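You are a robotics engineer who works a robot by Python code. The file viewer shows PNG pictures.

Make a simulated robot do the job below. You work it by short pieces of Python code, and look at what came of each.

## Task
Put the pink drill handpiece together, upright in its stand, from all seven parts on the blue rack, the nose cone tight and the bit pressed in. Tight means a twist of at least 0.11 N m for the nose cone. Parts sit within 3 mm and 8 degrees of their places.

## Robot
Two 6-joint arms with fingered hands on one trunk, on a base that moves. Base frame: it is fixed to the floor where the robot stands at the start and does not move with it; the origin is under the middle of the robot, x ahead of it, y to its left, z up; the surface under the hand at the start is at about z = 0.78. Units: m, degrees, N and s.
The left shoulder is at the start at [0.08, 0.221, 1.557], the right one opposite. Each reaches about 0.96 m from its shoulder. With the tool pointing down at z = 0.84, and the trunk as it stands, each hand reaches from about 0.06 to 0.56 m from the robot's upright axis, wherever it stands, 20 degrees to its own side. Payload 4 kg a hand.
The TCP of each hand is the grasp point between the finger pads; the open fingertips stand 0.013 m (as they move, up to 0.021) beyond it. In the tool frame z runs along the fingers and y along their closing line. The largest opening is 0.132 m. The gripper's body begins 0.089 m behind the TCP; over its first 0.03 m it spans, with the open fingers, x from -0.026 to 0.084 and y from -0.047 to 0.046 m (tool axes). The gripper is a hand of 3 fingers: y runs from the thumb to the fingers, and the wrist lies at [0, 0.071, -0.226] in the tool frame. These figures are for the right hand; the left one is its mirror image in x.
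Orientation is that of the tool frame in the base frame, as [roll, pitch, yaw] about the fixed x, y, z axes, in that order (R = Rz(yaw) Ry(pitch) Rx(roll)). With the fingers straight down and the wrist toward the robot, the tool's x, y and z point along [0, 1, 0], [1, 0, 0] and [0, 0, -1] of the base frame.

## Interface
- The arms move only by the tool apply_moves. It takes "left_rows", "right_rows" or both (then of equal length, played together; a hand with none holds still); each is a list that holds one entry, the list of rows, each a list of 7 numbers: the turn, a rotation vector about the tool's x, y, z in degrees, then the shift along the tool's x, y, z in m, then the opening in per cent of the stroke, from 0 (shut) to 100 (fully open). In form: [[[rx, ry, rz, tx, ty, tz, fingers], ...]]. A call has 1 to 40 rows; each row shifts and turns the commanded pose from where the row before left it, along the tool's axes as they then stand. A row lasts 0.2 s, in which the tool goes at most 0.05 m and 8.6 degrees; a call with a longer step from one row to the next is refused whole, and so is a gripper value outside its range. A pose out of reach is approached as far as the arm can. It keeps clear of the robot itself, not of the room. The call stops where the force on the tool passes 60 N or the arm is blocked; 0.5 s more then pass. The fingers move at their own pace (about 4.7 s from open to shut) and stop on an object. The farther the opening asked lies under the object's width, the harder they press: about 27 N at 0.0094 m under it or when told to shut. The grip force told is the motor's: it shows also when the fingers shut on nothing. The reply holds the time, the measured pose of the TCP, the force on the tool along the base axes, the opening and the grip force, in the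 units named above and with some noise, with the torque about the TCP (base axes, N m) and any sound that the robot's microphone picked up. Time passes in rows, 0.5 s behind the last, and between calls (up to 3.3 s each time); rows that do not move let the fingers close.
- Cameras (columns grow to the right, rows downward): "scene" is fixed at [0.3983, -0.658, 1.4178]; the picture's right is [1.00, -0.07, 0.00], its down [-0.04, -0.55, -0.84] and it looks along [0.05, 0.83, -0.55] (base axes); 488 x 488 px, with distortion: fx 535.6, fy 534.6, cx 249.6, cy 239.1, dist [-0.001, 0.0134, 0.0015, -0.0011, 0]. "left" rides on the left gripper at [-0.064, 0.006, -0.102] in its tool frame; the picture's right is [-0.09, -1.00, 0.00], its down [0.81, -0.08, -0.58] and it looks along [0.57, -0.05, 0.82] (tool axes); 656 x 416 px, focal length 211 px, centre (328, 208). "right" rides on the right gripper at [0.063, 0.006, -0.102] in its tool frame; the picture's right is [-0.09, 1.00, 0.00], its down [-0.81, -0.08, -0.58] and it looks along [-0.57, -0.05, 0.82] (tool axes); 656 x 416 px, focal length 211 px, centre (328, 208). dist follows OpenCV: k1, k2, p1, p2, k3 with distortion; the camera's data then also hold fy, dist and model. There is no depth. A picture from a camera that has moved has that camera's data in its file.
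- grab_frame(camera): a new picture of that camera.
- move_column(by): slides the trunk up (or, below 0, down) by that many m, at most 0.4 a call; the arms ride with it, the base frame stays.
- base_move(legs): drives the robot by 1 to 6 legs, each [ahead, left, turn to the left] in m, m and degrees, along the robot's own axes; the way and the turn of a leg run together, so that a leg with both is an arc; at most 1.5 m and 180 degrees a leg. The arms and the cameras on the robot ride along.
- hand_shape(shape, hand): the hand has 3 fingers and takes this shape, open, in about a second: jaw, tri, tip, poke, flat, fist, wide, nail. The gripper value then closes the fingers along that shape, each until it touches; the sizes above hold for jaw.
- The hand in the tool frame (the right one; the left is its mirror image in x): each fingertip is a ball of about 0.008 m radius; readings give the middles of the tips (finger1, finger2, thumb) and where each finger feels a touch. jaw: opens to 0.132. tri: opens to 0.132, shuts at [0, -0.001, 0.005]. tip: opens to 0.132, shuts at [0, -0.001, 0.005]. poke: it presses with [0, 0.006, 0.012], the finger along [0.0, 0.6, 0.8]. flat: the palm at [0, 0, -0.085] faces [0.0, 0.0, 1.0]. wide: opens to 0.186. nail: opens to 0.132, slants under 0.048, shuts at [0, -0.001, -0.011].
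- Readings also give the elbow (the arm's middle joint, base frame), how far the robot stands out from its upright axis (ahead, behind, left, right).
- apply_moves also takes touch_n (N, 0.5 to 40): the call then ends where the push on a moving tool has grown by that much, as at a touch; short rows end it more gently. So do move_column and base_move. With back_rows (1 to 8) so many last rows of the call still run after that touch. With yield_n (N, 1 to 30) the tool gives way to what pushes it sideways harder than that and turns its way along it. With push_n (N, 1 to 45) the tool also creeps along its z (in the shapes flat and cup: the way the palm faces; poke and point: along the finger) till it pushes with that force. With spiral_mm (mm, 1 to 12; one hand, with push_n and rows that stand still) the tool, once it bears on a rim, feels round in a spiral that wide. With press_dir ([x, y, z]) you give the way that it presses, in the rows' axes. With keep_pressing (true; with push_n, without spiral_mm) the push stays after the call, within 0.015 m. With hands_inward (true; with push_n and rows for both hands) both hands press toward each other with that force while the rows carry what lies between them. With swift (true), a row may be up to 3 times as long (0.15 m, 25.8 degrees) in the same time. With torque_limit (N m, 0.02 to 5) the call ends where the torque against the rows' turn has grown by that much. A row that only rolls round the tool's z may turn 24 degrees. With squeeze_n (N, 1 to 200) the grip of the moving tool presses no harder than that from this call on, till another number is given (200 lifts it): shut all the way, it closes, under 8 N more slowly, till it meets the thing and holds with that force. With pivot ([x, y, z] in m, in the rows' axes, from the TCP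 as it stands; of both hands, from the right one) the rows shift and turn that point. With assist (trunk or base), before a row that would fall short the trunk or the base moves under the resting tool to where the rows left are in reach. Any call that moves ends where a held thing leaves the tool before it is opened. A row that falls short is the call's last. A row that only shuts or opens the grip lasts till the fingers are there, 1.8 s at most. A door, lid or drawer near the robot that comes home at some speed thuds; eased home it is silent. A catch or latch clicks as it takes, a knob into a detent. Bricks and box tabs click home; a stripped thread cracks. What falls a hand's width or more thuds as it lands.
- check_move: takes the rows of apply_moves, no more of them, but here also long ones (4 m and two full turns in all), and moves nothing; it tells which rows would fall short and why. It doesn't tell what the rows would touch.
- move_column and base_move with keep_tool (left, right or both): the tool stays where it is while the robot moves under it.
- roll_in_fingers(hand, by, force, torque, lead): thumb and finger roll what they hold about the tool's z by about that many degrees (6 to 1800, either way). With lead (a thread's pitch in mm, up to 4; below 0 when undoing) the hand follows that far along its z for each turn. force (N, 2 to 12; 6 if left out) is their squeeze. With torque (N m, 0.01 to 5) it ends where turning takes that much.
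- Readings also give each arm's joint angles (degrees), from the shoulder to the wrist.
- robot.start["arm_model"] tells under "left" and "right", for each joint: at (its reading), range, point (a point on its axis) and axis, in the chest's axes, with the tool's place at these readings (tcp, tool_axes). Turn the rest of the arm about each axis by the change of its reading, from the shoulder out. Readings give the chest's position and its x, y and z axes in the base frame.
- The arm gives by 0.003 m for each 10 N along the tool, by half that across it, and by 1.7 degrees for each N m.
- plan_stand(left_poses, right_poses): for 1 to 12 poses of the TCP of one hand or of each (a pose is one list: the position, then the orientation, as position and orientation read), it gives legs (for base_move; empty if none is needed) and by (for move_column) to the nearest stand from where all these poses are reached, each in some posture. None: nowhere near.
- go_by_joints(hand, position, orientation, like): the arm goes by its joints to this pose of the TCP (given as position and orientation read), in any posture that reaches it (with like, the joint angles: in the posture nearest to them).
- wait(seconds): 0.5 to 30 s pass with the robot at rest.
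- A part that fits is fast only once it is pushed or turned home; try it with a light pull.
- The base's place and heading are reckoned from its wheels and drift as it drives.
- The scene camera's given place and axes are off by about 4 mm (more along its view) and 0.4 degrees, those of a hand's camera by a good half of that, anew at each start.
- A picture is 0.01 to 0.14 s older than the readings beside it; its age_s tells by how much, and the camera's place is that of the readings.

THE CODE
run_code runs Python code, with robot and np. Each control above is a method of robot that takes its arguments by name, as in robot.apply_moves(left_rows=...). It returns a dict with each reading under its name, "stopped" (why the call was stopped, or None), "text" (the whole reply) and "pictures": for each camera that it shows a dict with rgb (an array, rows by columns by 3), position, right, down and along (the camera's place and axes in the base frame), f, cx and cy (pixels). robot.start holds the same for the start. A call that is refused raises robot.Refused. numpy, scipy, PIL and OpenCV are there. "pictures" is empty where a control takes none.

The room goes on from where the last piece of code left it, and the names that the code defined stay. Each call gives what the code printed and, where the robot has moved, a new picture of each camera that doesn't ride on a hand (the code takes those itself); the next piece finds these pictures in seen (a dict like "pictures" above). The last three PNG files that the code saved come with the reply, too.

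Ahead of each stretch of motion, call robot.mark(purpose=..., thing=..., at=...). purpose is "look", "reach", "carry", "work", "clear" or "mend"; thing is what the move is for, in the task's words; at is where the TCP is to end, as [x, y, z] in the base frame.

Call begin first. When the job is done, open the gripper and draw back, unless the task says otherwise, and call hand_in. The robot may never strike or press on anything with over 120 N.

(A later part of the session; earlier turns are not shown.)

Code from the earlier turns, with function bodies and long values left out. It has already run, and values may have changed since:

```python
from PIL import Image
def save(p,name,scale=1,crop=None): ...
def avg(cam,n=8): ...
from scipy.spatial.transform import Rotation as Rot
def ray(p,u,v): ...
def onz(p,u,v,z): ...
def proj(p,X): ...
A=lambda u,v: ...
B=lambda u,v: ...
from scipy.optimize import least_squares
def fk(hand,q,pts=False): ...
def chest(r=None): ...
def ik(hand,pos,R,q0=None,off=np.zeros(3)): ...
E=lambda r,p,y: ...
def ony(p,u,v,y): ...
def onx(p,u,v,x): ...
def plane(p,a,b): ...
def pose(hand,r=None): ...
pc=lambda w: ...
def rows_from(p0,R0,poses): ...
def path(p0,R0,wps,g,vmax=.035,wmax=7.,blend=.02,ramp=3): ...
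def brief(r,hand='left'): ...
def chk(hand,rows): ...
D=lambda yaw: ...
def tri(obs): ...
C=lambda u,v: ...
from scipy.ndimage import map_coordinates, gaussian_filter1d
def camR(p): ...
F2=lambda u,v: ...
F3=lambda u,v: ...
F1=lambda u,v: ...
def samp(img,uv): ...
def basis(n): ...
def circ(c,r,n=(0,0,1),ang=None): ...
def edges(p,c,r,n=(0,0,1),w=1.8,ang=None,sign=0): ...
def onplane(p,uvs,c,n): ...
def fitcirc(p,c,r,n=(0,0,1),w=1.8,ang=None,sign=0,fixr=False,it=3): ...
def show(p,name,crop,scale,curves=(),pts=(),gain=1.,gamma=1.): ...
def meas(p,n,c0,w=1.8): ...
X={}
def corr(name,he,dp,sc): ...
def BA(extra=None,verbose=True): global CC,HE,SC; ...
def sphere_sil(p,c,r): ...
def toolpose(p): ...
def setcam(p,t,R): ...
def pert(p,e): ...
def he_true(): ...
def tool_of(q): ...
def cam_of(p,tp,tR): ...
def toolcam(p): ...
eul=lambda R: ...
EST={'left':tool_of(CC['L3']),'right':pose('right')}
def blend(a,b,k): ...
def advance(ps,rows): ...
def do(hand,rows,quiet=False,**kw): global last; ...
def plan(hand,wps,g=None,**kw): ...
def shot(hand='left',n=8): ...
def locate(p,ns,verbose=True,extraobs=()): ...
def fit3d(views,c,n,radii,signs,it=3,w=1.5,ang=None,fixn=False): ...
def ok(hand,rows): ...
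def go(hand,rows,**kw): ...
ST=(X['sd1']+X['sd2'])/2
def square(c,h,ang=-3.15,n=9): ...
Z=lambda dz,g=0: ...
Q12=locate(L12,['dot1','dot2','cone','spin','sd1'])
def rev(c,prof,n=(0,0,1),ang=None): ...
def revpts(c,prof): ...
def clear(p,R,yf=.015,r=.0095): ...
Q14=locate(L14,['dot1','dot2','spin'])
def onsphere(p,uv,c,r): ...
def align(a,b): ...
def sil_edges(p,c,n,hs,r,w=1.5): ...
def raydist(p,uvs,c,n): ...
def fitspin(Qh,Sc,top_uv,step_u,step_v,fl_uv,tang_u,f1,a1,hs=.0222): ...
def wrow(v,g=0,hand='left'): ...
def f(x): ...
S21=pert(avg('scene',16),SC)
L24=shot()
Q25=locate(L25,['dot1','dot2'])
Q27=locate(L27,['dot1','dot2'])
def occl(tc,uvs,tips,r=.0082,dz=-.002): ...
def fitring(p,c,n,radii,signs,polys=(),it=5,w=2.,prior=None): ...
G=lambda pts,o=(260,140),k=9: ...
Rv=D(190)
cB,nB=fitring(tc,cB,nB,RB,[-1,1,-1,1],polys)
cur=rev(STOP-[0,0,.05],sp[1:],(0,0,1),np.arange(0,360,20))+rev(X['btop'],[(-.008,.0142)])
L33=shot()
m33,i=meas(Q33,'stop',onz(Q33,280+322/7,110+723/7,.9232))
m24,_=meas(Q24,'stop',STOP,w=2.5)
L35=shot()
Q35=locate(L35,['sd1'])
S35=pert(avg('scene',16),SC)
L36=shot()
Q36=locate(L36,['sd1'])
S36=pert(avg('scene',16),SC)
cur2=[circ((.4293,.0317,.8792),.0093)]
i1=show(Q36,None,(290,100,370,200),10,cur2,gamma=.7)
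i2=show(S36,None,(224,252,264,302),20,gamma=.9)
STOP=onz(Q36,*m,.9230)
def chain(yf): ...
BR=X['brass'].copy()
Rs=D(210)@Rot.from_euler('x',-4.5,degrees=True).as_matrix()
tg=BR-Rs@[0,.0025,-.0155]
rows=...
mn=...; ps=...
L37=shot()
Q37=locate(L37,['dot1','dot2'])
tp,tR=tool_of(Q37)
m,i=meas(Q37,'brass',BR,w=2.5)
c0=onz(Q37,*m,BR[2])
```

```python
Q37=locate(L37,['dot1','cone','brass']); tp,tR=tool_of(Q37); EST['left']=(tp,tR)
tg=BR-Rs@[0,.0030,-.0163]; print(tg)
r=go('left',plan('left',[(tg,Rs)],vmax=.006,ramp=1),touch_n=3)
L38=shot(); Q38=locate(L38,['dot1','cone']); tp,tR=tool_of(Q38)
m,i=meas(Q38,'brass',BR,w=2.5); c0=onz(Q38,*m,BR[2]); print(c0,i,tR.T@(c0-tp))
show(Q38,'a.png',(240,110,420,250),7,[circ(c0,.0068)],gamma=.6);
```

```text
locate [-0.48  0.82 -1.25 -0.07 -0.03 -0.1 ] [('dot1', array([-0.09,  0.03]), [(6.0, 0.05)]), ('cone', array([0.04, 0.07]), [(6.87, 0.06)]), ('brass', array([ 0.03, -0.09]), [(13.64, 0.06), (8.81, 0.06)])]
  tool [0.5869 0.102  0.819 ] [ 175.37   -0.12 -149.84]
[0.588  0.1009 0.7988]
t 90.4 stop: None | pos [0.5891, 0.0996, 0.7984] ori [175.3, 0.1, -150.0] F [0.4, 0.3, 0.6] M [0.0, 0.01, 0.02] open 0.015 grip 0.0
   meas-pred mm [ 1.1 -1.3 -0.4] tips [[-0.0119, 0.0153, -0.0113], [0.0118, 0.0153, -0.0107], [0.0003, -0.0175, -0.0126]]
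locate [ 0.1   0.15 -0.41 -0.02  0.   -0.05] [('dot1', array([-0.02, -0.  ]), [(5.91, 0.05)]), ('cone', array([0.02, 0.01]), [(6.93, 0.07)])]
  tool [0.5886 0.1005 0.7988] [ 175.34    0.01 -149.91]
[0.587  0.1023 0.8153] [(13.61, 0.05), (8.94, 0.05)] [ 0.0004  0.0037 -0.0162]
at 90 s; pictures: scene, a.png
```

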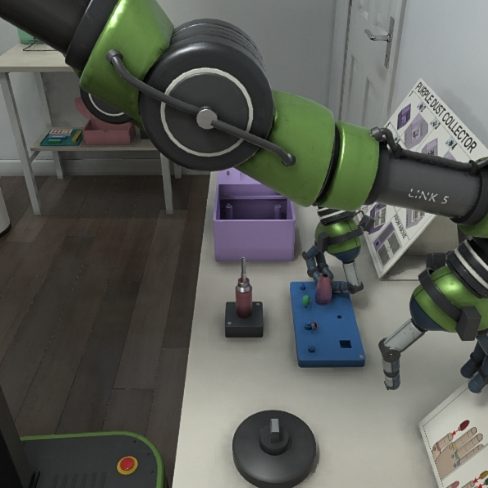

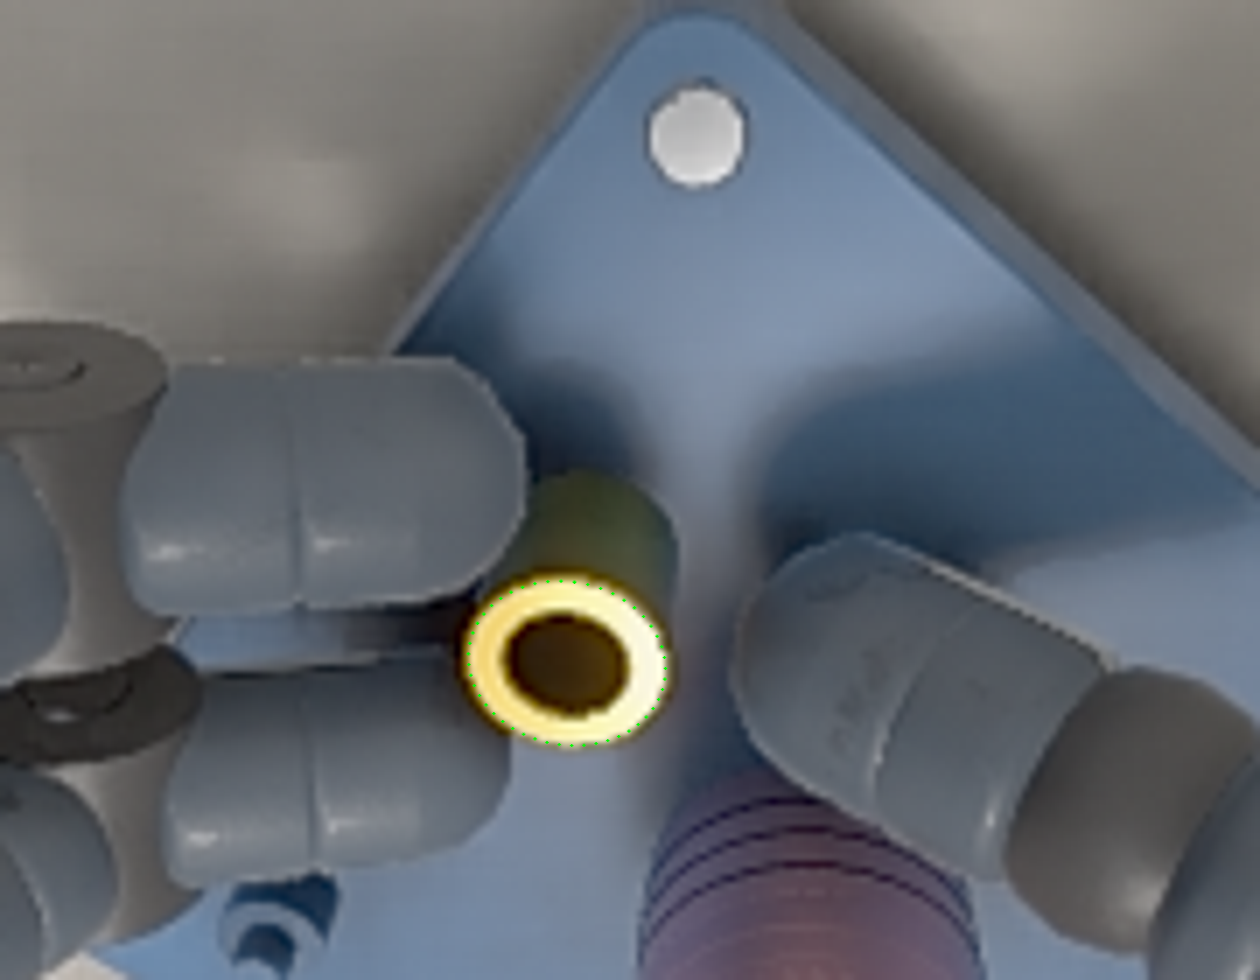

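```python
EST['left']=(tp,tR)
r=go('left',[[0,0,0,.0003,.0011,0,2.7],Z(0,2.7),Z(0,2.7),Z(0,2.7)],squeeze_n=4)
L39=shot(); Q39=locate(L39,['dot1','cone']); tp,tR=tool_of(Q39)
m,i=meas(Q39,'brass',BR,w=2.5); c0=onz(Q39,*m,BR[2]); print(c0,i,tR.T@(c0-tp))
show(Q39,'a.png',(260,140,400,240),9,[circ(c0,.0068),circ(c0-[0,0,.0155],.0068)],gamma=.6);
```

```text
t 91.4 stop: None | pos [0.5881, 0.1004, 0.7968] ori [175.4, 0.1, -150.0] F [0.5, 0.5, -0.1] M [-0.04, 0.03, 0.02] open 0.0061 grip 3.7
   meas-pred mm [ 0.3 -0.9 -2.1] tips [[-0.012, 0.0109, -0.0108], [0.013, 0.0101, -0.0111], [-0.0001, -0.0105, -0.0131]]
   > left_mean force: [-0.03, -0.4, -0.02]
   > left_touch: [[-0.0075, 0.0065, -0.0122], [0.0054, 0.0062, -0.012], [0.0, -0.0035, -0.0124]]
   > right_mean force: [-0.02, -0.04, -0.12]
locate [-0.3   0.23  0.25 -0.02 -0.02 -0.04] [('dot1', array([-0.02,  0.01]), [(5.9, 0.04)]), ('cone', array([ 0.01, -0.  ]), [(6.9, 0.07)])]
  tool [0.5876 0.1011 0.7975] [ 175.36   -0.01 -149.89]
[0.5864 0.1027 0.8153] [(13.51, 0.09), (8.97, 0.09)] [ 0.0003  0.0034 -0.0175]
at 91 s; pictures: scene, a.png
```

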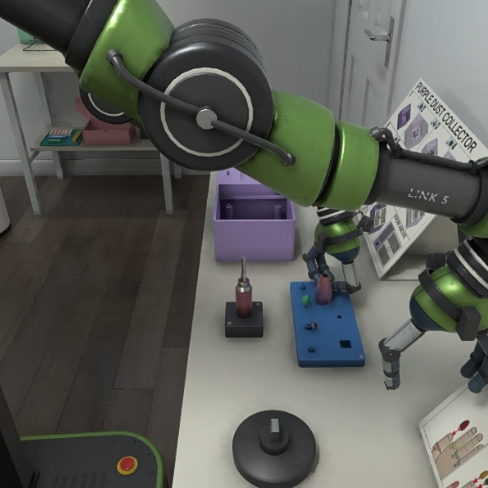

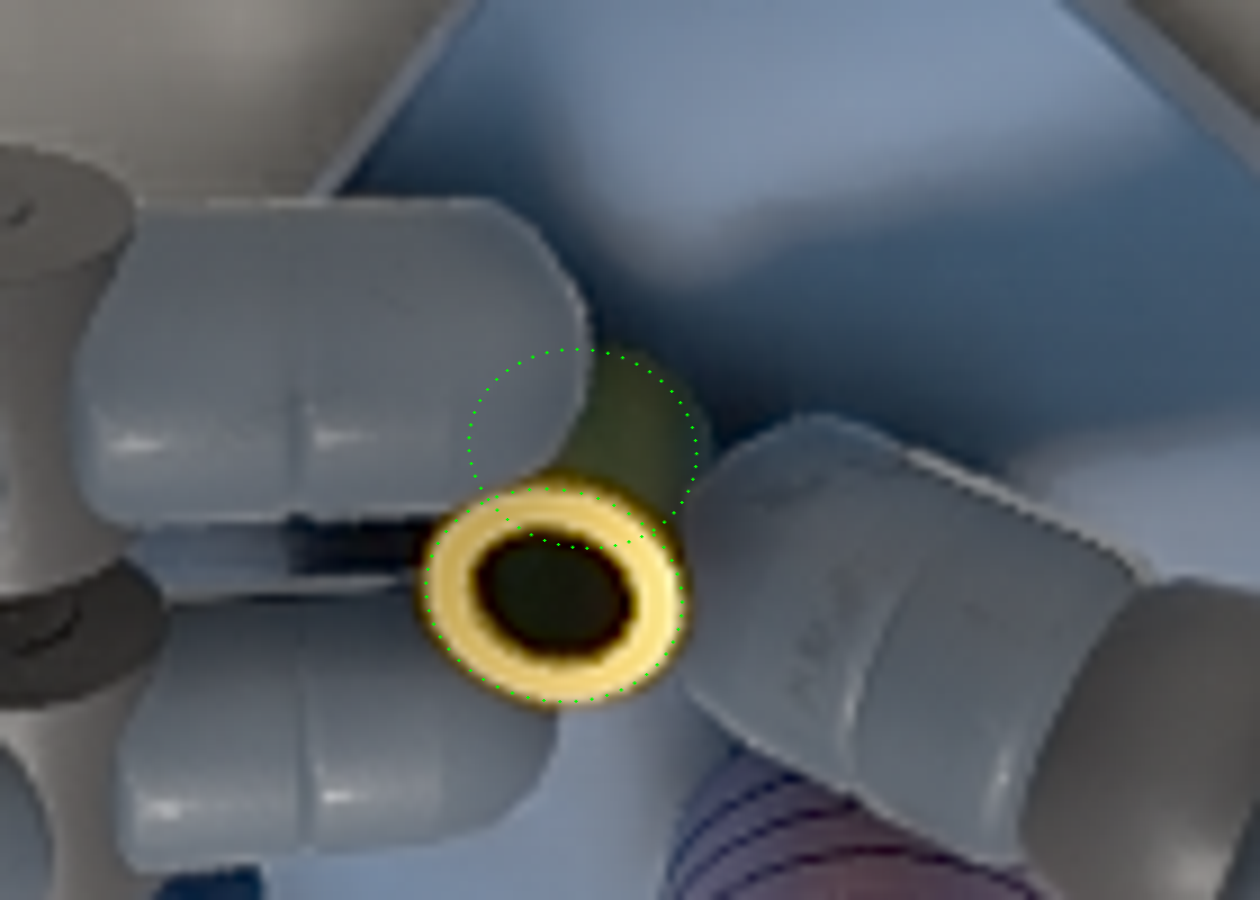

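```python
EST['left']=(tp,tR)
sT=np.array([.0003,.0034,-.0175]); nS=np.array([0,.12,-1.]); nS/=np.linalg.norm(nS)
Ru=align(Rs@nS,(0,0,1)).as_matrix()@Rs
hov=STOP+[0,0,.0155+.007]-Ru@sT
robot.mark(purpose='carry',thing='brass spacer, onto the spindle',at=(hov-[0,0,.051]).tolist())
rows=plan('left',[(tp+[0,0,.085],Rs),(hov+[.05,.022,.018],Ru),(hov+[0,0,.012],Ru),(hov,Ru)],vmax=.024,blend=.02,ramp=3)
ps=EST['left']; mn=99
for r_ in rows: ps=advance(ps,[r_]); mn=min(mn,clear(*ps,.011)['cone'])
print(mn); assert mn>4
r=go('left',rows)
L40=shot(); Q40=locate(L40,['sd1']); tp,tR=tool_of(Q40); S40=pert(avg('scene',16),SC)
print('spindle top in tool',tR.T@(STOP-tp))
cur=rev(STOP-[0,0,.05],[(.006,.0093),(.0222,.0037),(.05,.0028)],(0,0,1),np.arange(0,360,20))+rev(X['btop'],[(-.008,.0142)])
held=rev(tp+tR@sT,[(0,.0068),(-.0155,.0068)],tR@nS,np.arange(0,360,15))
i1=show(Q40,None,(280,90,380,230),7,cur+held,gamma=.6); i2=show(S40,None,(220,230,270,286),980/56,cur+held,gamma=.9)
Image.fromarray(np.hstack([i1,i2[:980]])).save('a.png')
```

```text
8.9
t 95.0 stop: None | pos [0.4315, 0.0331, 0.9287] ori [173.5, 0.1, -149.9] F [0.5, 0.5, 0.8] M [0.01, 0.0, 0.01] open 0.0055 grip 4.1
   meas-pred mm [1.5 1.6 1. ] tips [[-0.0126, 0.0105, -0.011], [0.013, 0.0101, -0.0111], [-0.0003, -0.0121, -0.0114]]
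   > left_touch: [[-0.0069, 0.0054, -0.0117], [0.0063, 0.0047, -0.011], [-0.0002, -0.0042, -0.0122]]
locate [ 0.19 -0.09 -0.06  0.01  0.02  0.01] [('sd1', array([ 0.01, -0.  ]), [(6.18, 0.09)])]
  tool [0.4299 0.0317 0.9281] [ 173.39    0.06 -149.95]
spindle top in tool [0.0003 0.0005 0.0051]
at 95 s; pictures: scene, a.png
```

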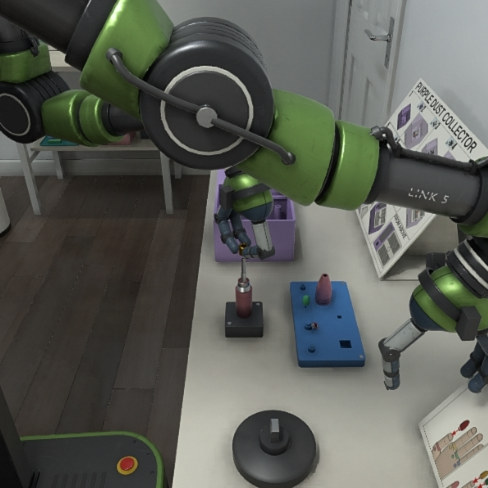

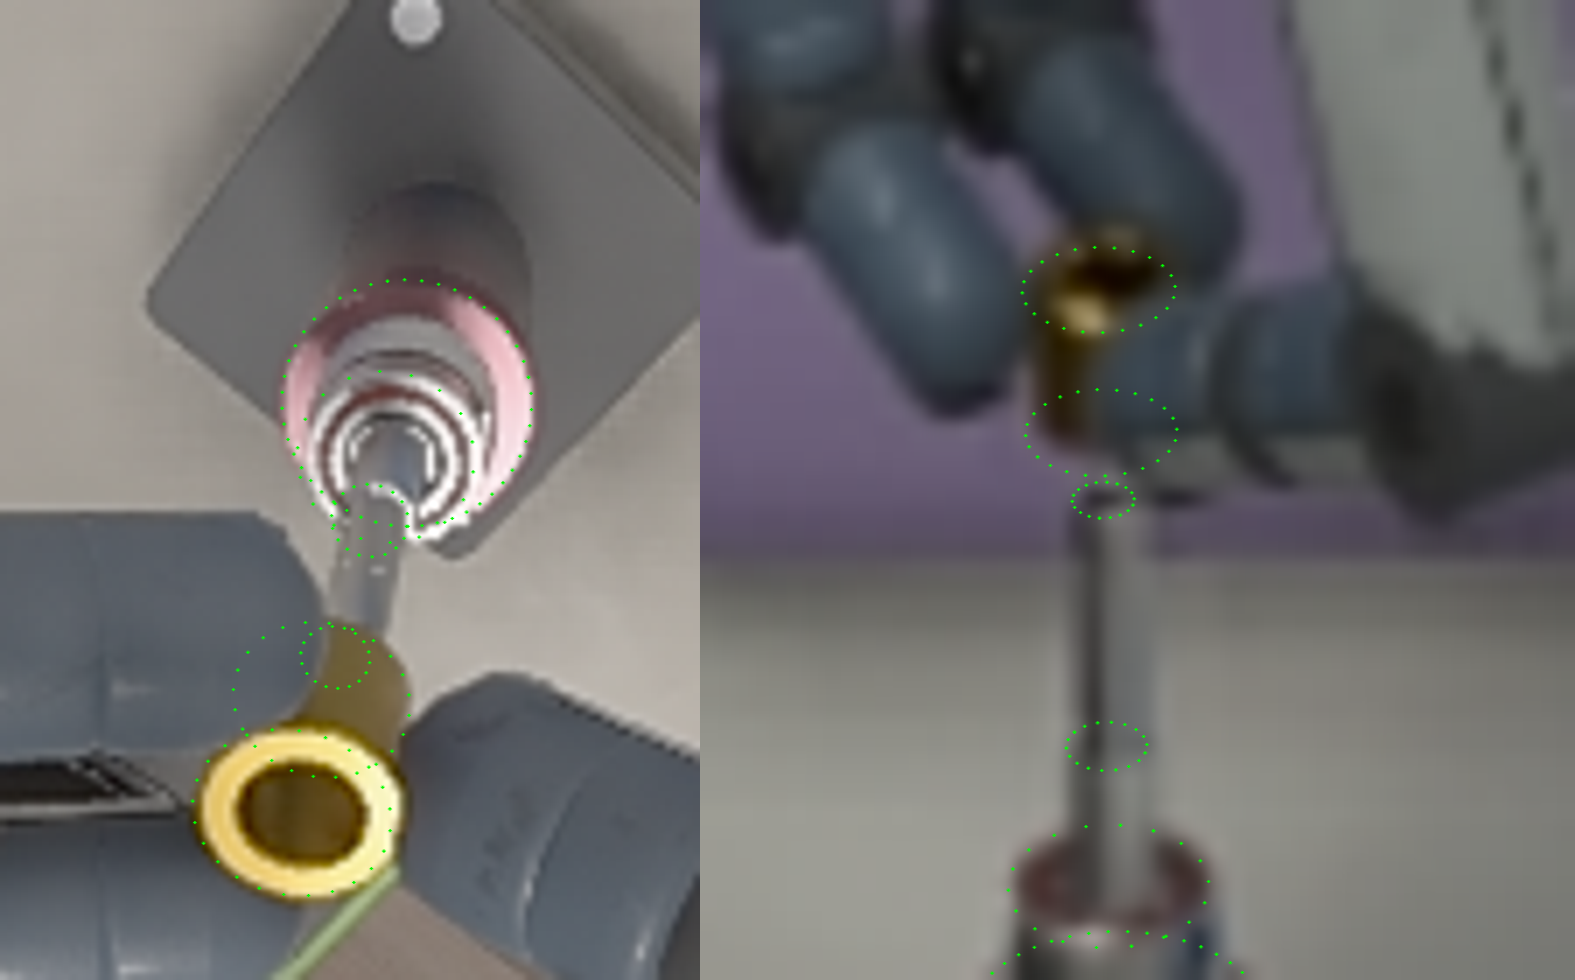

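```python
def line_edges(p,P_,tang,w=1.5):
    uv=proj(p,P_); t=proj(p,P_+tang*.001)-uv; nn=np.stack([t[:,1],-t[:,0]],-1); nn/=np.linalg.norm(nn,axis=1)[:,None]
    s=np.arange(-w-1,w+1.01,.1); g=np.linalg.norm(gaussian_filter1d(samp(p['rgb'].astype(float),uv[:,None]+s[None,:,None]*nn[:,None]),5,axis=1,order=1),axis=2); g[:,np.abs(s)>w]=0
    k=g.argmax(1); return uv+s[k][:,None]*nn,nn,g.max(1),np.abs(s[k])<w-.15
Rst=Rot.from_euler('z',-3.2,degrees=True).as_matrix()
def stand_model(h):
    t=np.linspace(-.026,.026,27); P_=[];T=[]
    for ax_,sg in((1,1),(1,-1),(0,-1)):
        for a in t:
            v=np.zeros(3); v[ax_]=sg*h; v[1-ax_]=a; d=np.zeros(3); d[1-ax_]=1; P_.append(v); T.append(d)
    return np.array([ST[0],ST[1],.809])+np.array(P_)@Rst.T,np.array(T)@Rst.T
def locate_stand(p,ns=('sd1',),shoulder=True):
    q0=cam_of(p,*blend(p['est'],toolpose(p),.4)); q=locate(p,list(ns),verbose=False); ob=q['obs']; h=.0316
    ang=np.arange(0,360,6); SH=circ((.4292,.0318,.8631),.0142,ang=ang); STg=np.stack([-np.sin(np.radians(ang)),np.cos(np.radians(ang)),0*ang],-1)
    for it in range(2):
        P_,T=stand_model(h); e,nn,m,k=line_edges(q,P_,T); k&=m>2.5
        e2,n2,m2,k2=line_edges(q,SH,STg); k2&=(m2>1.5)&shoulder
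        def f(x):
            qq=pert(q0,x[:6]); P_,_=stand_model(x[6]/1000)
            return np.concatenate([(proj(qq,X[n])-uv)/.1 for n,uv in ob]+[((proj(qq,P_)-e)*nn).sum(1)[k]/.35,((proj(qq,SH)-e2)*n2).sum(1)[k2]/.35,x[:6]/np.r_[.8,.8,.8,.13,.13,.13],[(x[6]-31.6)/.15]])
        s=least_squares(f,np.r_[np.zeros(6),31.6],loss='soft_l1',f_scale=1); s=least_squares(f,s.x,loss='cauchy',f_scale=1.2); q=pert(q0,s.x[:6]); h=s.x[6]/1000
    t,R=tool_of(q); print('stand locate',np.round(s.x,2),k.sum(),k2.sum(),'tool',t,eul(R)); return q
Q40=locate_stand(L40); tp,tR=tool_of(Q40)
Q36=locate_stand(L36); m36,i=meas(Q36,'stop',STOP,w=2.5); print(onz(Q36,*m36,.923))
Q33=locate_stand(L33); Q24=locate_stand(L24); print(tri([(Q33,m33),(Q24,m24)]))
tc=toolcam(L40)
c1,n1=fitring(tc,sT,nS,[.0068,.00445],[-1,1],prior=lambda c,n:np.array([(c[0]-.0003)/.0002]))
b_=fitcirc(tc,c1-nS*.0155,.0069,nS,ang=np.arange(95,175,4),fixr=True); print(b_,(c1-b_[0])/np.linalg.norm(c1-b_[0]))
e=sil_edges(Q40,STOP,np.array([0,0,1.]),np.linspace(-.022,-.009,8),.0029,w=2.5)
lat=np.cross([0,0,1.],STOP-Q40['position']); lat/=np.linalg.norm(lat)
off=np.array([(onplane(Q40,[uv],STOP,np.cross(lat,[0,0,1.]))[0]-STOP)@lat for uv in e]); print(lat,np.round(off*1000,1))
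show(tc,'a.png',(295,150,355,225),13,[circ(c1,.0068,n1),circ(b_[0],.0069,nS,np.arange(95,175,4))],gamma=.6);
```

```text
stand locate [-1.05 -0.83 -0.75 -0.24  0.17  0.38 31.81] 67 48 tool [0.4299 0.0327 0.9286] [ 173.75   -0.19 -150.13]
stand locate [ 0.48 -0.26 -1.19 -0.12 -0.02  0.05 31.92] 72 45 tool [0.4293 0.0302 0.9343] [ 179.81   -0.19 -170.13]
[0.429  0.0324 0.923 ]
stand locate [-0.39  0.54 -0.37 -0.02  0.19  0.17 31.74] 57 31 tool [0.429  0.0301 0.8986] [-179.68    0.07 -170.07]
stand locate [-0.76 -0.52  0.32 -0.1   0.02 -0.02 31.82] 73 57 tool [0.4349 0.0496 0.9576] [-179.58   -0.27  164.91]
(array([0.4293, 0.0316, 0.9226]), array([0., 0.]))
ring [ 0.0002  0.0026 -0.0176] [-0.0084  0.054  -0.9985] tilt 3.1 res 0.62 sd [0.1398 0.0164 0.203  0.0064 0.0071]
(array([-0.0001,  0.0015, -0.0022]), np.float64(0.00690000321355705), np.float64(0.05331964615050031)) [ 0.0178  0.0742 -0.9971]
[ 0.4117 -0.9113  0.    ] [ 2.9 -3.   2.9 -3.   3.  -3.   3.1 -2.8  3.  -3.   2.8 -4.2  3.  -3.4  3.1 -3. ]
at 95 s; pictures: a.png
```

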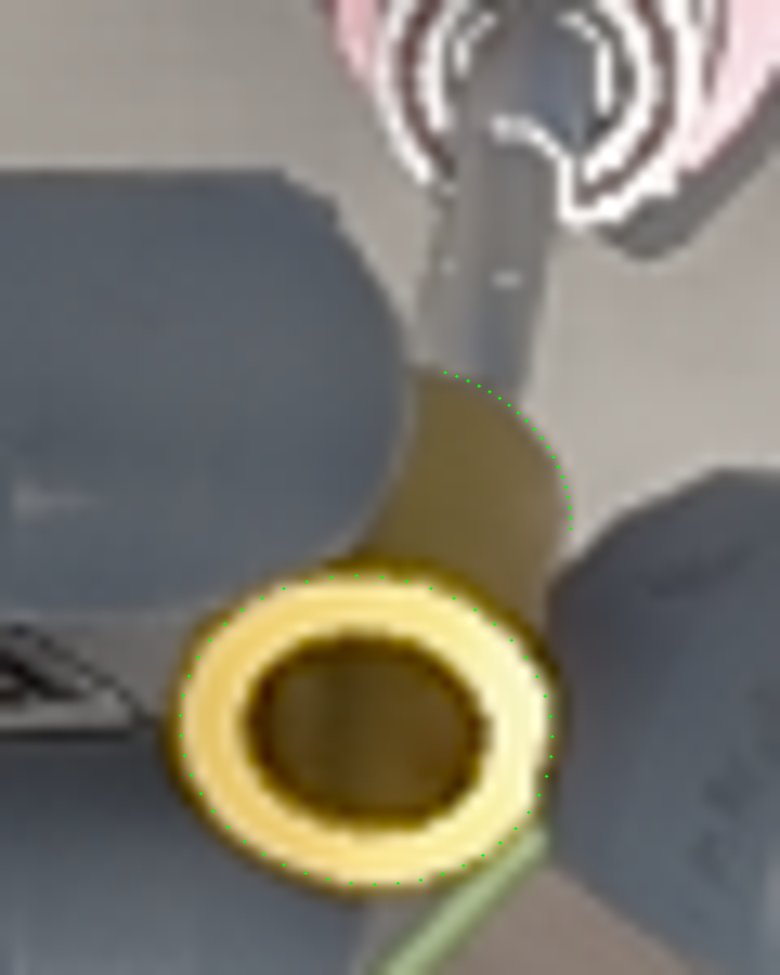

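```python
EST['left']=(tp,tR); STOP=np.array([.4290,.0324,.9227])
sT=c1; nS=np.array([.006,.068,-1]); nS/=np.linalg.norm(nS)
Ru=align(tR@nS,(0,0,1)).as_matrix()@tR
at=lambda zb:np.array([STOP[0],STOP[1],zb+.0155])-Ru@sT
ps=path(tp,tR,[(at(.9262),Ru)],2.7,vmax=.004,ramp=1)+path(at(.9262),Ru,[(at(.8985),Ru)],2.7,vmax=.004,ramp=1)
r=go('left',rows_from(tp,tR,ps),touch_n=2)
L41=shot(); Q41=locate_stand(L41); tp,tR=tool_of(Q41); S41=pert(avg('scene',16),SC)
m,i=meas(Q41,'stop',STOP,w=2.5); st=onz(Q41,*m,.9227); print('spindle top',st,i,'spacer top',tp+tR@sT,'bottom',tp+tR@(sT-nS*.0155))
held=rev(tp+tR@sT,[(0,.0068),(-.0155,.0068)],tR@nS,np.arange(0,360,15))
i1=show(Q41,None,(280,110,380,250),7,cur+held,gamma=.6); i2=show(S41,None,(220,240,270,296),980/56,gamma=.9)
Image.fromarray(np.hstack([i1,i2[:980]])).save('a.png')
```

```text
t 97.7 stop: None | pos [0.4306, 0.0307, 0.8955] ori [175.6, -0.2, -150.0] F [0.2, 0.0, -0.4] M [0.0, -0.01, -0.02] open 0.0055 grip 3.9
   meas-pred mm [ 0.8 -0.5 -0.7] tips [[-0.0126, 0.0105, -0.011], [0.013, 0.0101, -0.0111], [-0.0003, -0.0121, -0.0114]]
   > left_touch: [[-0.0067, 0.0041, -0.0117], [0.0056, 0.0051, -0.0108], [-0.0002, -0.0041, -0.0122]]
stand locate [ 0.19 -0.74 -0.59 -0.14  0.01 -0.   31.77] 55 35 tool [0.4299 0.0311 0.8966] [ 175.89   -0.46 -150.06]
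spindle top [0.4289 0.0323 0.9227] [(3.41, 0.05), (5.37, 0.05)] spacer top [0.4291 0.0323 0.9144] bottom [0.4291 0.0323 0.8989]
at 98 s; pictures: scene, a.png
```

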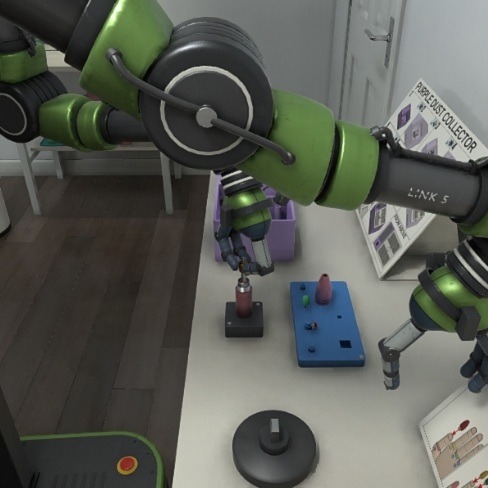

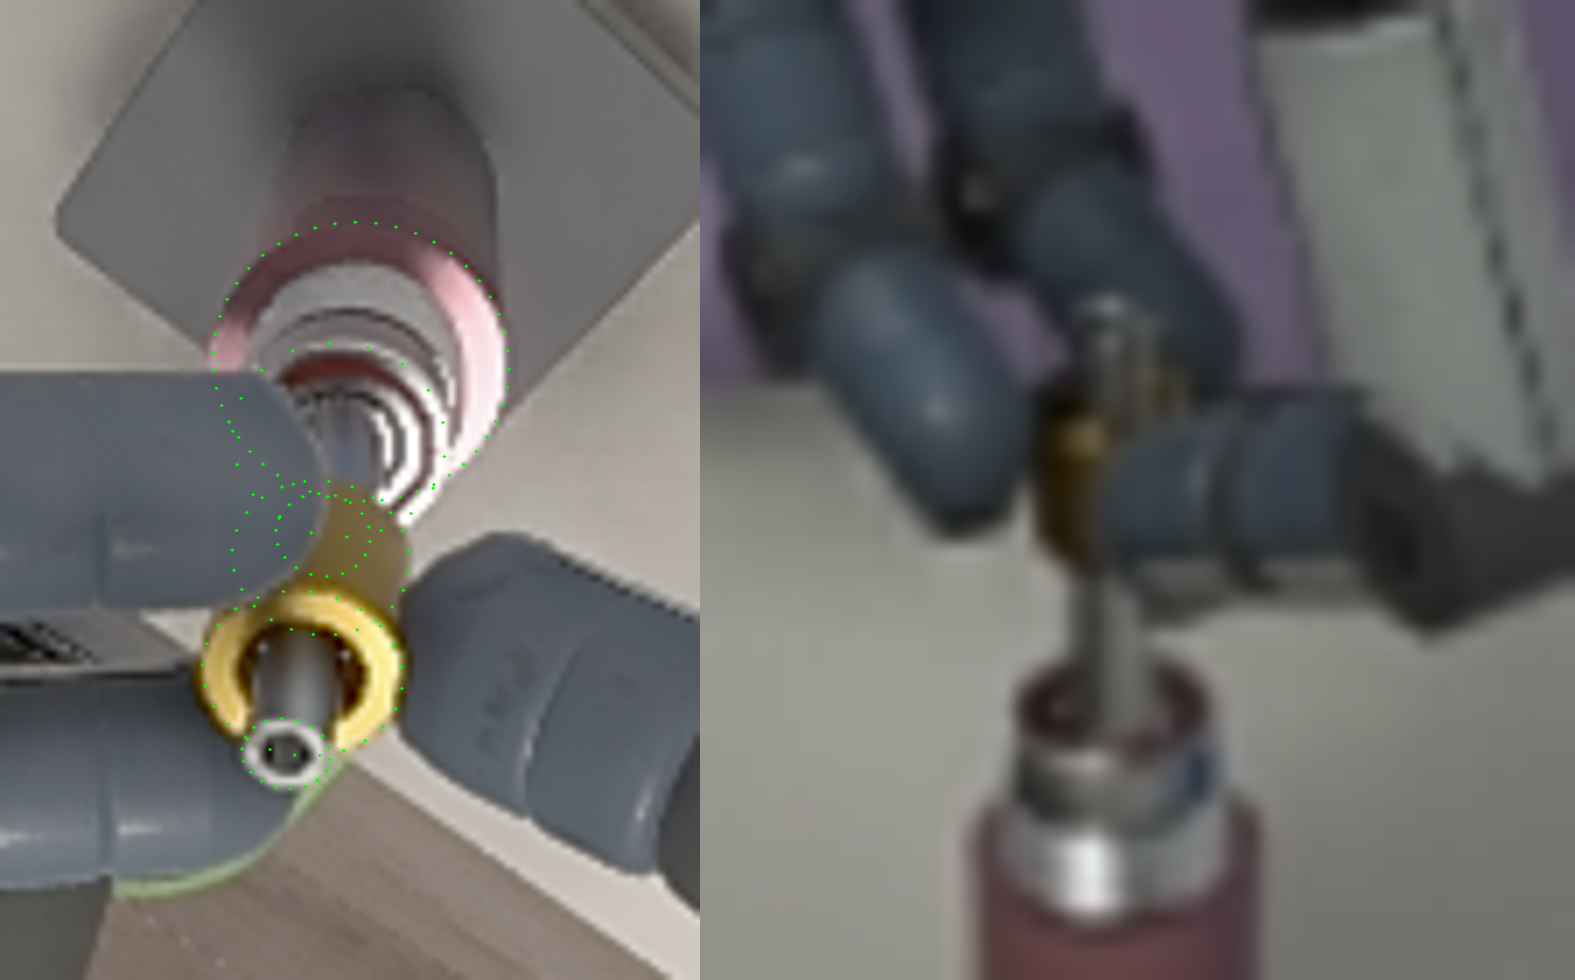

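```python
EST['left']=(tp,tR)
r=go('left',[wrow((-.0001,0,-.002),2.7)]*2+[wrow((0,0,-.003),2.7)]*4+[wrow((0,0,-.0015),2.7)]*3,touch_n=2)
L42=shot(); Q42=locate_stand(L42); tp,tR=tool_of(Q42); S42=pert(avg('scene',16),SC)
print('spacer top',tp+tR@sT,'bottom',tp+tR@(sT-nS*.0155))
held=rev(tp+tR@sT,[(0,.0068),(-.0155,.0068)],tR@nS,np.arange(0,360,15))
i1=show(Q42,None,(280,120,380,260),7,cur+held,gamma=.6); i2=show(S42,None,(220,240,270,296),980/56,gamma=.9)
Image.fromarray(np.hstack([i1,i2[:980]])).save('a.png')
```

```text
t 100.4 stop: stopped in row 9 (left hand): the force on the tool changed by as much as was asked; the commanded pose now lies on the row's line, as far along as the tool got | pos [0.4296, 0.0311, 0.8759] ori [175.6, -0.2, -150.0] F [0.1, -0.6, -0.7] M [-0.03, -0.01, 0.02] open 0.0053 grip 3.7
   meas-pred mm [-0.1 -0.  -0.2] tips [[-0.0126, 0.0102, -0.0116], [0.0121, 0.0086, -0.0104], [0.0, -0.0115, -0.0118]]
   > left_touch: [[-0.0071, 0.0047, -0.0114], [0.0066, 0.0047, -0.0121], [-0.0001, -0.004, -0.0119]]
   > stopped in row 9 (left hand): the force on the tool changed by as much as was asked; the commanded pose now lies on the row's line, as far along as the tool got
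stand locate [-0.26 -1.06 -1.05 -0.53  0.03  0.12 31.81] 46 19 tool [0.4297 0.0312 0.8771] [ 175.74   -0.74 -150.01]
spacer top [0.429  0.0324 0.8948] bottom [0.4289 0.0324 0.8793]
at 100 s; pictures: scene, a.png
```

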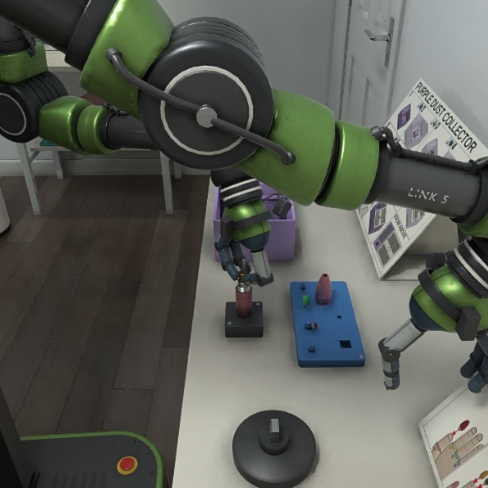

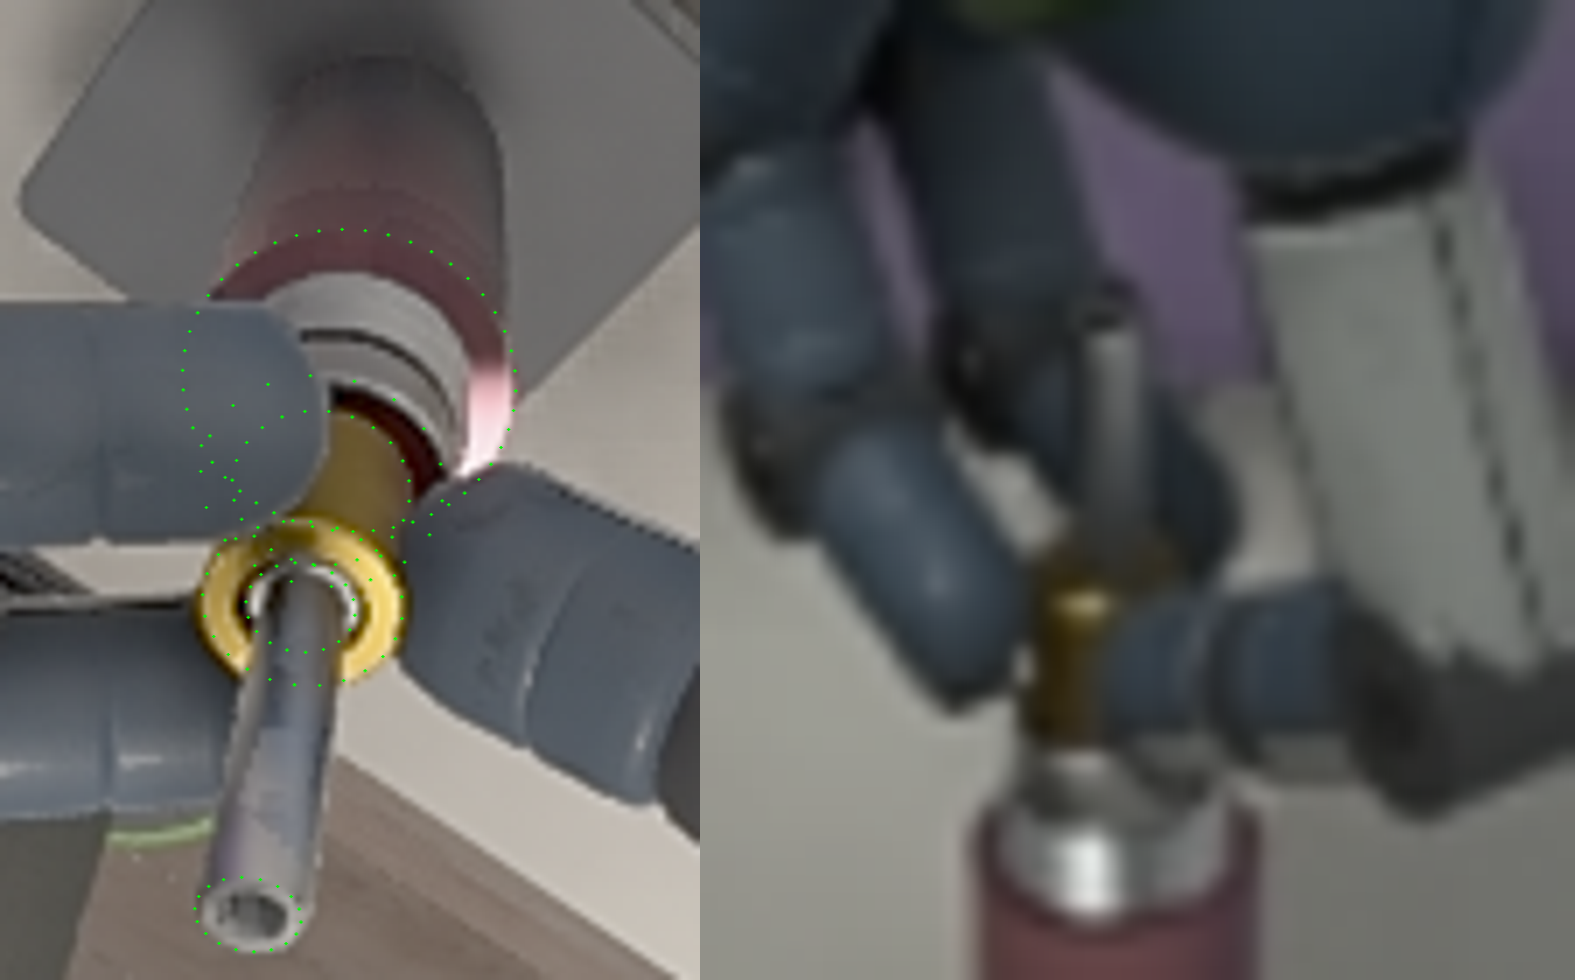

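```python
Q37=locate(L37,['dot1','cone','brass'],verbose=False)
V=[(Q14,(240+951/7,110+860/7)),(Q25,(220+259/5,40+554/5)),(Q37,(200+925/4.5,70+962/4.5)),(Q12,(210+1083/7.5,120+553/7.5)),(Q27,(240+330/7,110+912/7))]
c0=tri(V); print(c0)
def redness(p):
    q=dict(p); a=p['rgb'].astype(float); r=(a[...,0]-(a[...,1]+a[...,2])/2); q['rgb']=np.repeat(r[...,None],3,2); return q
RV=[redness(v[0]) for v in V[:4]]+[redness(CC['L1']),redness(CC['L2'])]
def cost(x,ret=False):
    n=np.array([np.sin(x[3])*np.cos(x[4]),np.sin(x[3])*np.sin(x[4]),np.cos(x[3])]); c=x[:3]/1000
    return -sum(samp(p['rgb'],proj(p,circ(c,x[5]/1000,n))+x[6+2*i:8+2*i])[:,0].mean() for i,p in enumerate(RV))+3*(x[6:]**2).sum()
from scipy.optimize import minimize
s=minimize(cost,np.r_[c0[0]*1000,np.radians(48),np.radians(-22),4.8,np.zeros(12)],method='Powell'); x=s.x
print(x[:3],np.degrees(x[3:5]),x[5],x[6:])
cs=x[:3]/1000; ns=np.array([np.sin(x[3])*np.cos(x[4]),np.sin(x[3])*np.sin(x[4]),np.cos(x[3])])
PG2=np.array([.5344,0,.8105])
cv=[circ(cs,.006,ns,np.arange(0,360,15)),circ(cs-ns*.005,.006,ns,np.arange(0,360,15))]+rev(PG2,[(0,.004),(-.005,.0062),(-.0108,.0062)],ang=np.arange(0,360,15))
ims=[]
for Q in(Q14,Q25,Q37,Q38,S21):
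    u,v=np.round(proj(Q,cs-ns*.005)).astype(int); cr=(u-20,v-20,u+20,v+20)
    ims.append(np.vstack([show(Q,None,cr,9,gamma=.7),show(Q,None,cr,9,cv,gamma=.7)]))
Image.fromarray(np.hstack(ims)).save('a.png')
```

```text
(array([ 0.5463, -0.004 ,  0.8073]), array([0.3, 0.4, 0.5, 0.1, 0.4]))
[546.2266  -4.1773 807.1073] [ 51.2792 -23.4245] 4.718090683615843 [-0.1036  0.0209  0.4284 -0.043   0.0691  0.181  -0.162   0.0346 -0.2451  0.072  -0.0716  0.0376]
at 100 s; pictures: a.png
```

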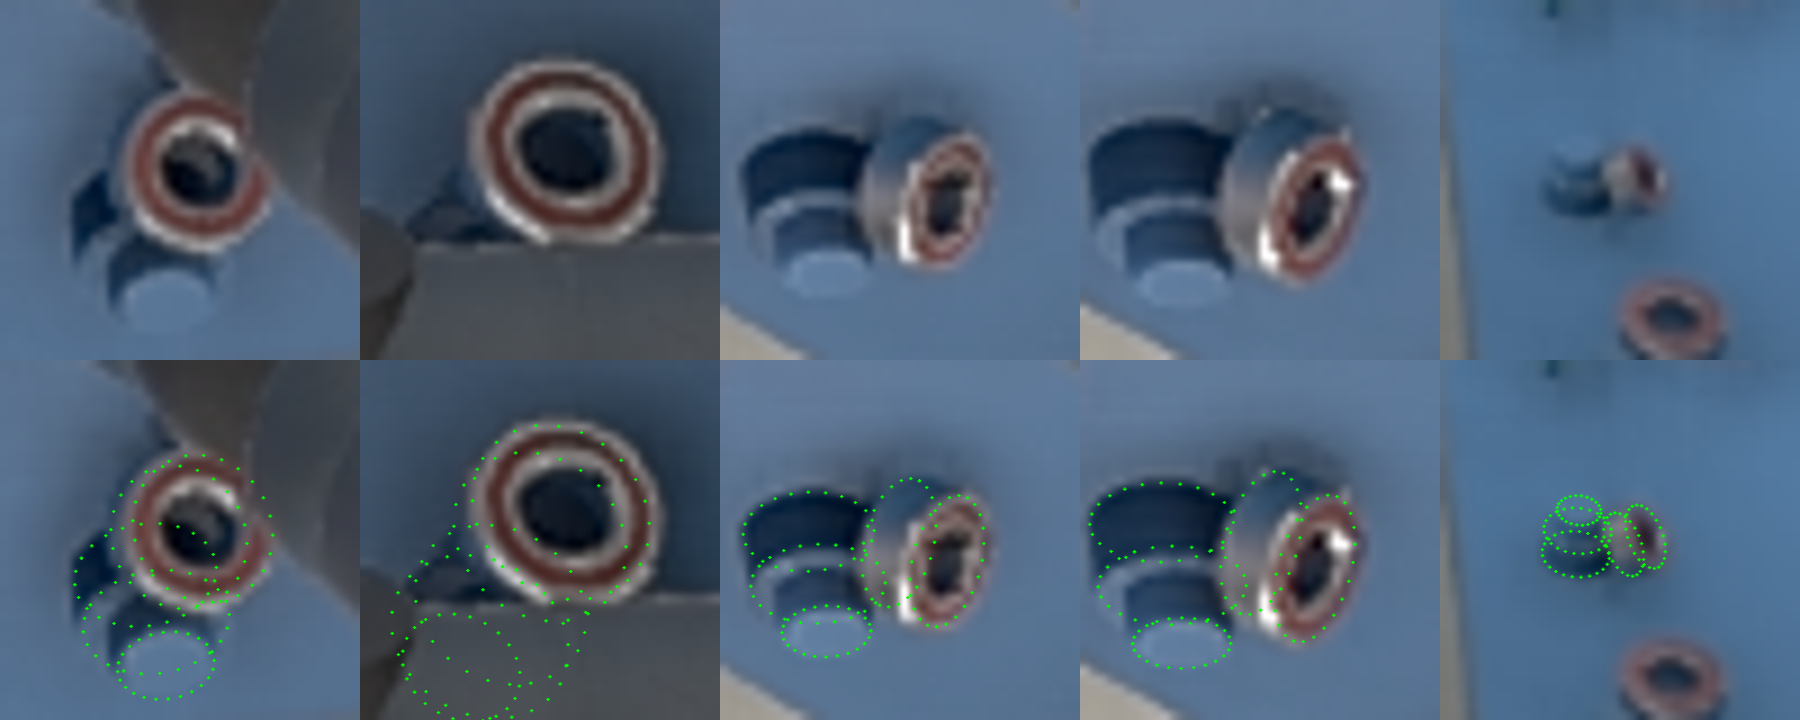

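```python
CS=cs-ns*.0024
def cyl_sd(P_,c,n,r,h):
    d=P_-c; a=d@n; rr=np.linalg.norm(d-np.outer(a,n),axis=1); q=np.stack([rr-r,np.abs(a)-h/2],-1)
    return np.linalg.norm(np.maximum(q,0),axis=1)+np.minimum(q.max(1),0)
def hand_geom(yf):
    g={}
    for nm,x,s,yc,zc,(ni,nd) in(('near',-.012,1,yf,-.0125,(.0052,.0075)),('far',.012,1,yf,-.0125,(.0052,.0075)),('thumb',0,-1,yf+.0005,-.0153,(.0016,.011))):
        c=np.array([x,s*yc,zc]); g[nm+'ball']=(np.array([c+t*np.array([0,s*.0205,-.011]) for t in np.linspace(0,1,8)]),.008)
        g[nm+'nail']=(np.array([c+[dx,-s*ni,nd]+t*np.array([0,s*.007,-.003])+k*np.array([0,s*.0005,.0012]) for dx in np.linspace(-.005,.005,11) for t in(0,.3,.6,1) for k in(0,1)]),0)
    return g
zc=np.array([0,0,1.])
def report(p,R,yf):
    o={}
    for k,(P_,r) in hand_geom(yf).items():
        W=p+P_@R.T
        o[k]=tuple(round(float(v-r)*1000,1) for v in(cyl_sd(W,CS,ns,.0062,.0048).min(),min(cyl_sd(W,np.array([.5344,0,.8026]),zc,.0062,.0058).min(),cyl_sd(W,np.array([.5344,0,.808]),zc,.004,.005).min()),W[:,2].min()-.7997))
    return o
gT=np.array([-.006,-.0020,-.0047])
for yaw in(166,):
  for tilt in(0,7,12,16):
    h=np.array([np.cos(np.radians(66.6)),np.sin(np.radians(66.6)),0])
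    R=Rot.from_rotvec(h*np.radians(tilt)).as_matrix()@D(yaw); p=CS-R@gT
    print(yaw,tilt,p,[np.round(ik('left',p,R,[-20,30,0,50,40,-70,80],off=np.array([0,0,dz]))[0][3]) for dz in(0,-.02,-.03)],report(p,R,.0093))
    nT=R.T@ns
    for yz in(-30,0,30,60):
        Rp_=Rot.from_euler('z',yz,degrees=True).as_matrix()@align(ns,zc).as_matrix()@R
        qq,e=ik('left',STOP+[0,0,.01]-Rp_@gT,Rp_); print('    place',yz,np.round(qq),round(e,1))
```

```text
166 0 [ 0.5392 -0.      0.8009] [np.float64(49.0), np.float64(55.0), np.float64(58.0)] {'nearball': (0.6, 7.6, 5.7), 'nearnail': (-0.0, 6.6, 5.0), 'farball': (8.0, 1.2, 5.7), 'farnail': (8.9, -0.0, 5.0), 'thumbball': (-0.0, 0.2, 8.5), 'thumbnail': (0.1, 0.9, 4.3)}
    place -30 [  0. -12.   0.  98.  66. -95.  27.] 0.0
    place 0 [-14. -24.   0. 108.  66. -54.  42.] 0.0
    place 30 [-41. -25.   0. 108. -12. -17. 136.] 0.0
    place 60 [-48. -15.   0. 107. -39. -46. 172.] 39.6
166 7 [0.5387 0.0002 0.8017] [np.float64(37.0), np.float64(45.0), np.float64(49.0)] {'nearball': (0.6, 7.9, 5.2), 'nearnail': (-0.0, 6.6, 3.8), 'farball': (8.0, 1.6, 8.0), 'farnail': (8.4, 0.9, 6.7), 'thumbball': (-0.2, 1.1, 9.0), 'thumbnail': (0.1, 1.2, 4.3)}
    place -30 [ -2. -11.   0. 101.  61. -96.  35.] 0.0
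    place 0 [-14. -22.   0. 110.  58. -59.  54.] 0.0
    place 30 [-38. -24.   0. 111.   3. -26. 125.] 0.0
    place 60 [-47. -15.   0. 108. -34. -47. 172.] 29.8
166 12 [0.5384 0.0003 0.8023] [np.float64(19.0), np.float64(35.0), np.float64(39.0)] {'nearball': (0.7, 8.1, 4.7), 'nearnail': (-0.0, 6.6, 3.0), 'farball': (8.0, 2.1, 9.6), 'farnail': (8.1, 1.5, 7.9), 'thumbball': (-0.2, 1.8, 9.2), 'thumbnail': (0.1, 1.4, 4.3)}
    place -30 [ -4. -10.   0. 102.  58. -98.  41.] 0.0
    place 0 [-15. -21.   0. 111.  53. -63.  62.] 0.0
    place 30 [-36. -22.   0. 112.  10. -32. 121.] 0.0
    place 60 [-45. -14.   0. 109. -30. -48. 172.] 22.9
166 16 [0.5382 0.0004 0.8028] [np.float64(12.0), np.float64(17.0), np.float64(28.0)] {'nearball': (0.7, 8.3, 4.3), 'nearnail': (-0.0, 6.6, 2.3), 'farball': (8.1, 2.6, 10.8), 'farnail': (8.0, 1.4, 8.9), 'thumbball': (-0.2, 2.3, 9.4), 'thumbnail': (0.1, 1.7, 4.3)}
    place -30 [ -6.  -9.   0. 103.  56. -99.  45.] 0.0
    place 0 [-15. -19.   0. 112.  50. -66.  68.] 0.0
    place 30 [-34. -21.   0. 113.  13. -38. 120.] 0.0
    place 60 [-44. -14.   0. 110. -27. -49. 172.] 17.4
at 100 s; pictures: none, as the robot has not moved
```

```python
EST['left']=(tp,blend((tp,tR),pose('left'),.7)[1])
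robot.mark(purpose='clear',thing='brass spacer',at=[.4297,.0312,.935])
rows=[Z(0,10.5)]+plan('left',[(tp+[0,0,.02],EST['left'][1])],g=10.5,vmax=.012,ramp=1)
r=go('left',rows,quiet=True)
Rk=Rot.from_rotvec(h*np.radians(7)).as_matrix()@D(166); pk=CS-Rk@gT
robot.mark(purpose='reach',thing='small bearing',at=pk.tolist())
rows=plan('left',[((tp[0],tp[1],.948),EST['left'][1]),((.485,.018,.94),D(190)),(pk+[0,0,.075],Rk),(pk+[0,0,.014],Rk)],g=10.5,vmax=.024,blend=.018,ramp=2)
ps=EST['left']
for r_ in rows[:6]: ps=advance(ps,[r_]); print(ps[0])
r=go('left',rows)
L43=shot(); Q43=locate(L43,['dot1','dot2']); tp,tR=tool_of(Q43); S43=pert(avg('scene',16),SC)
i1=show(Q43,None,(260,130,400,240),7,cv,gamma=.6); i2=show(S43,None,(224,247,264,302),14,gamma=.9)
Image.fromarray(np.hstack([i1,i2])).save('a.png')
```

```text
[0.4296 0.0311 0.9022]
[0.4296 0.0311 0.919 ]
[0.4312 0.0308 0.9391]
[0.4422 0.0282 0.9461]
[0.4597 0.024  0.9437]
[0.4771 0.0198 0.9404]
t 105.4 stop: None | pos [0.5394, 0.0004, 0.8164] ori [178.5, -6.8, 165.8] F [0.3, 0.7, -0.5] M [0.05, 0.01, 0.0] open 0.0139 grip 0.0
   meas-pred mm [0.7 0.2 0.7] tips [[-0.0117, 0.0153, -0.0113], [0.0117, 0.0137, -0.012], [-0.0005, -0.0156, -0.0119]]
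locate [-0.43  0.28 -0.56  0.    0.06 -0.19] [('dot1', array([-0.01,  0.03]), [(5.9, 0.06)]), ('dot2', array([-0.  , -0.02]), [(5.4, 0.16)])]
  tool [0.5393 0.0006 0.8167] [178.61  -6.81 166.15]
at 105 s; pictures: scene, a.png
```

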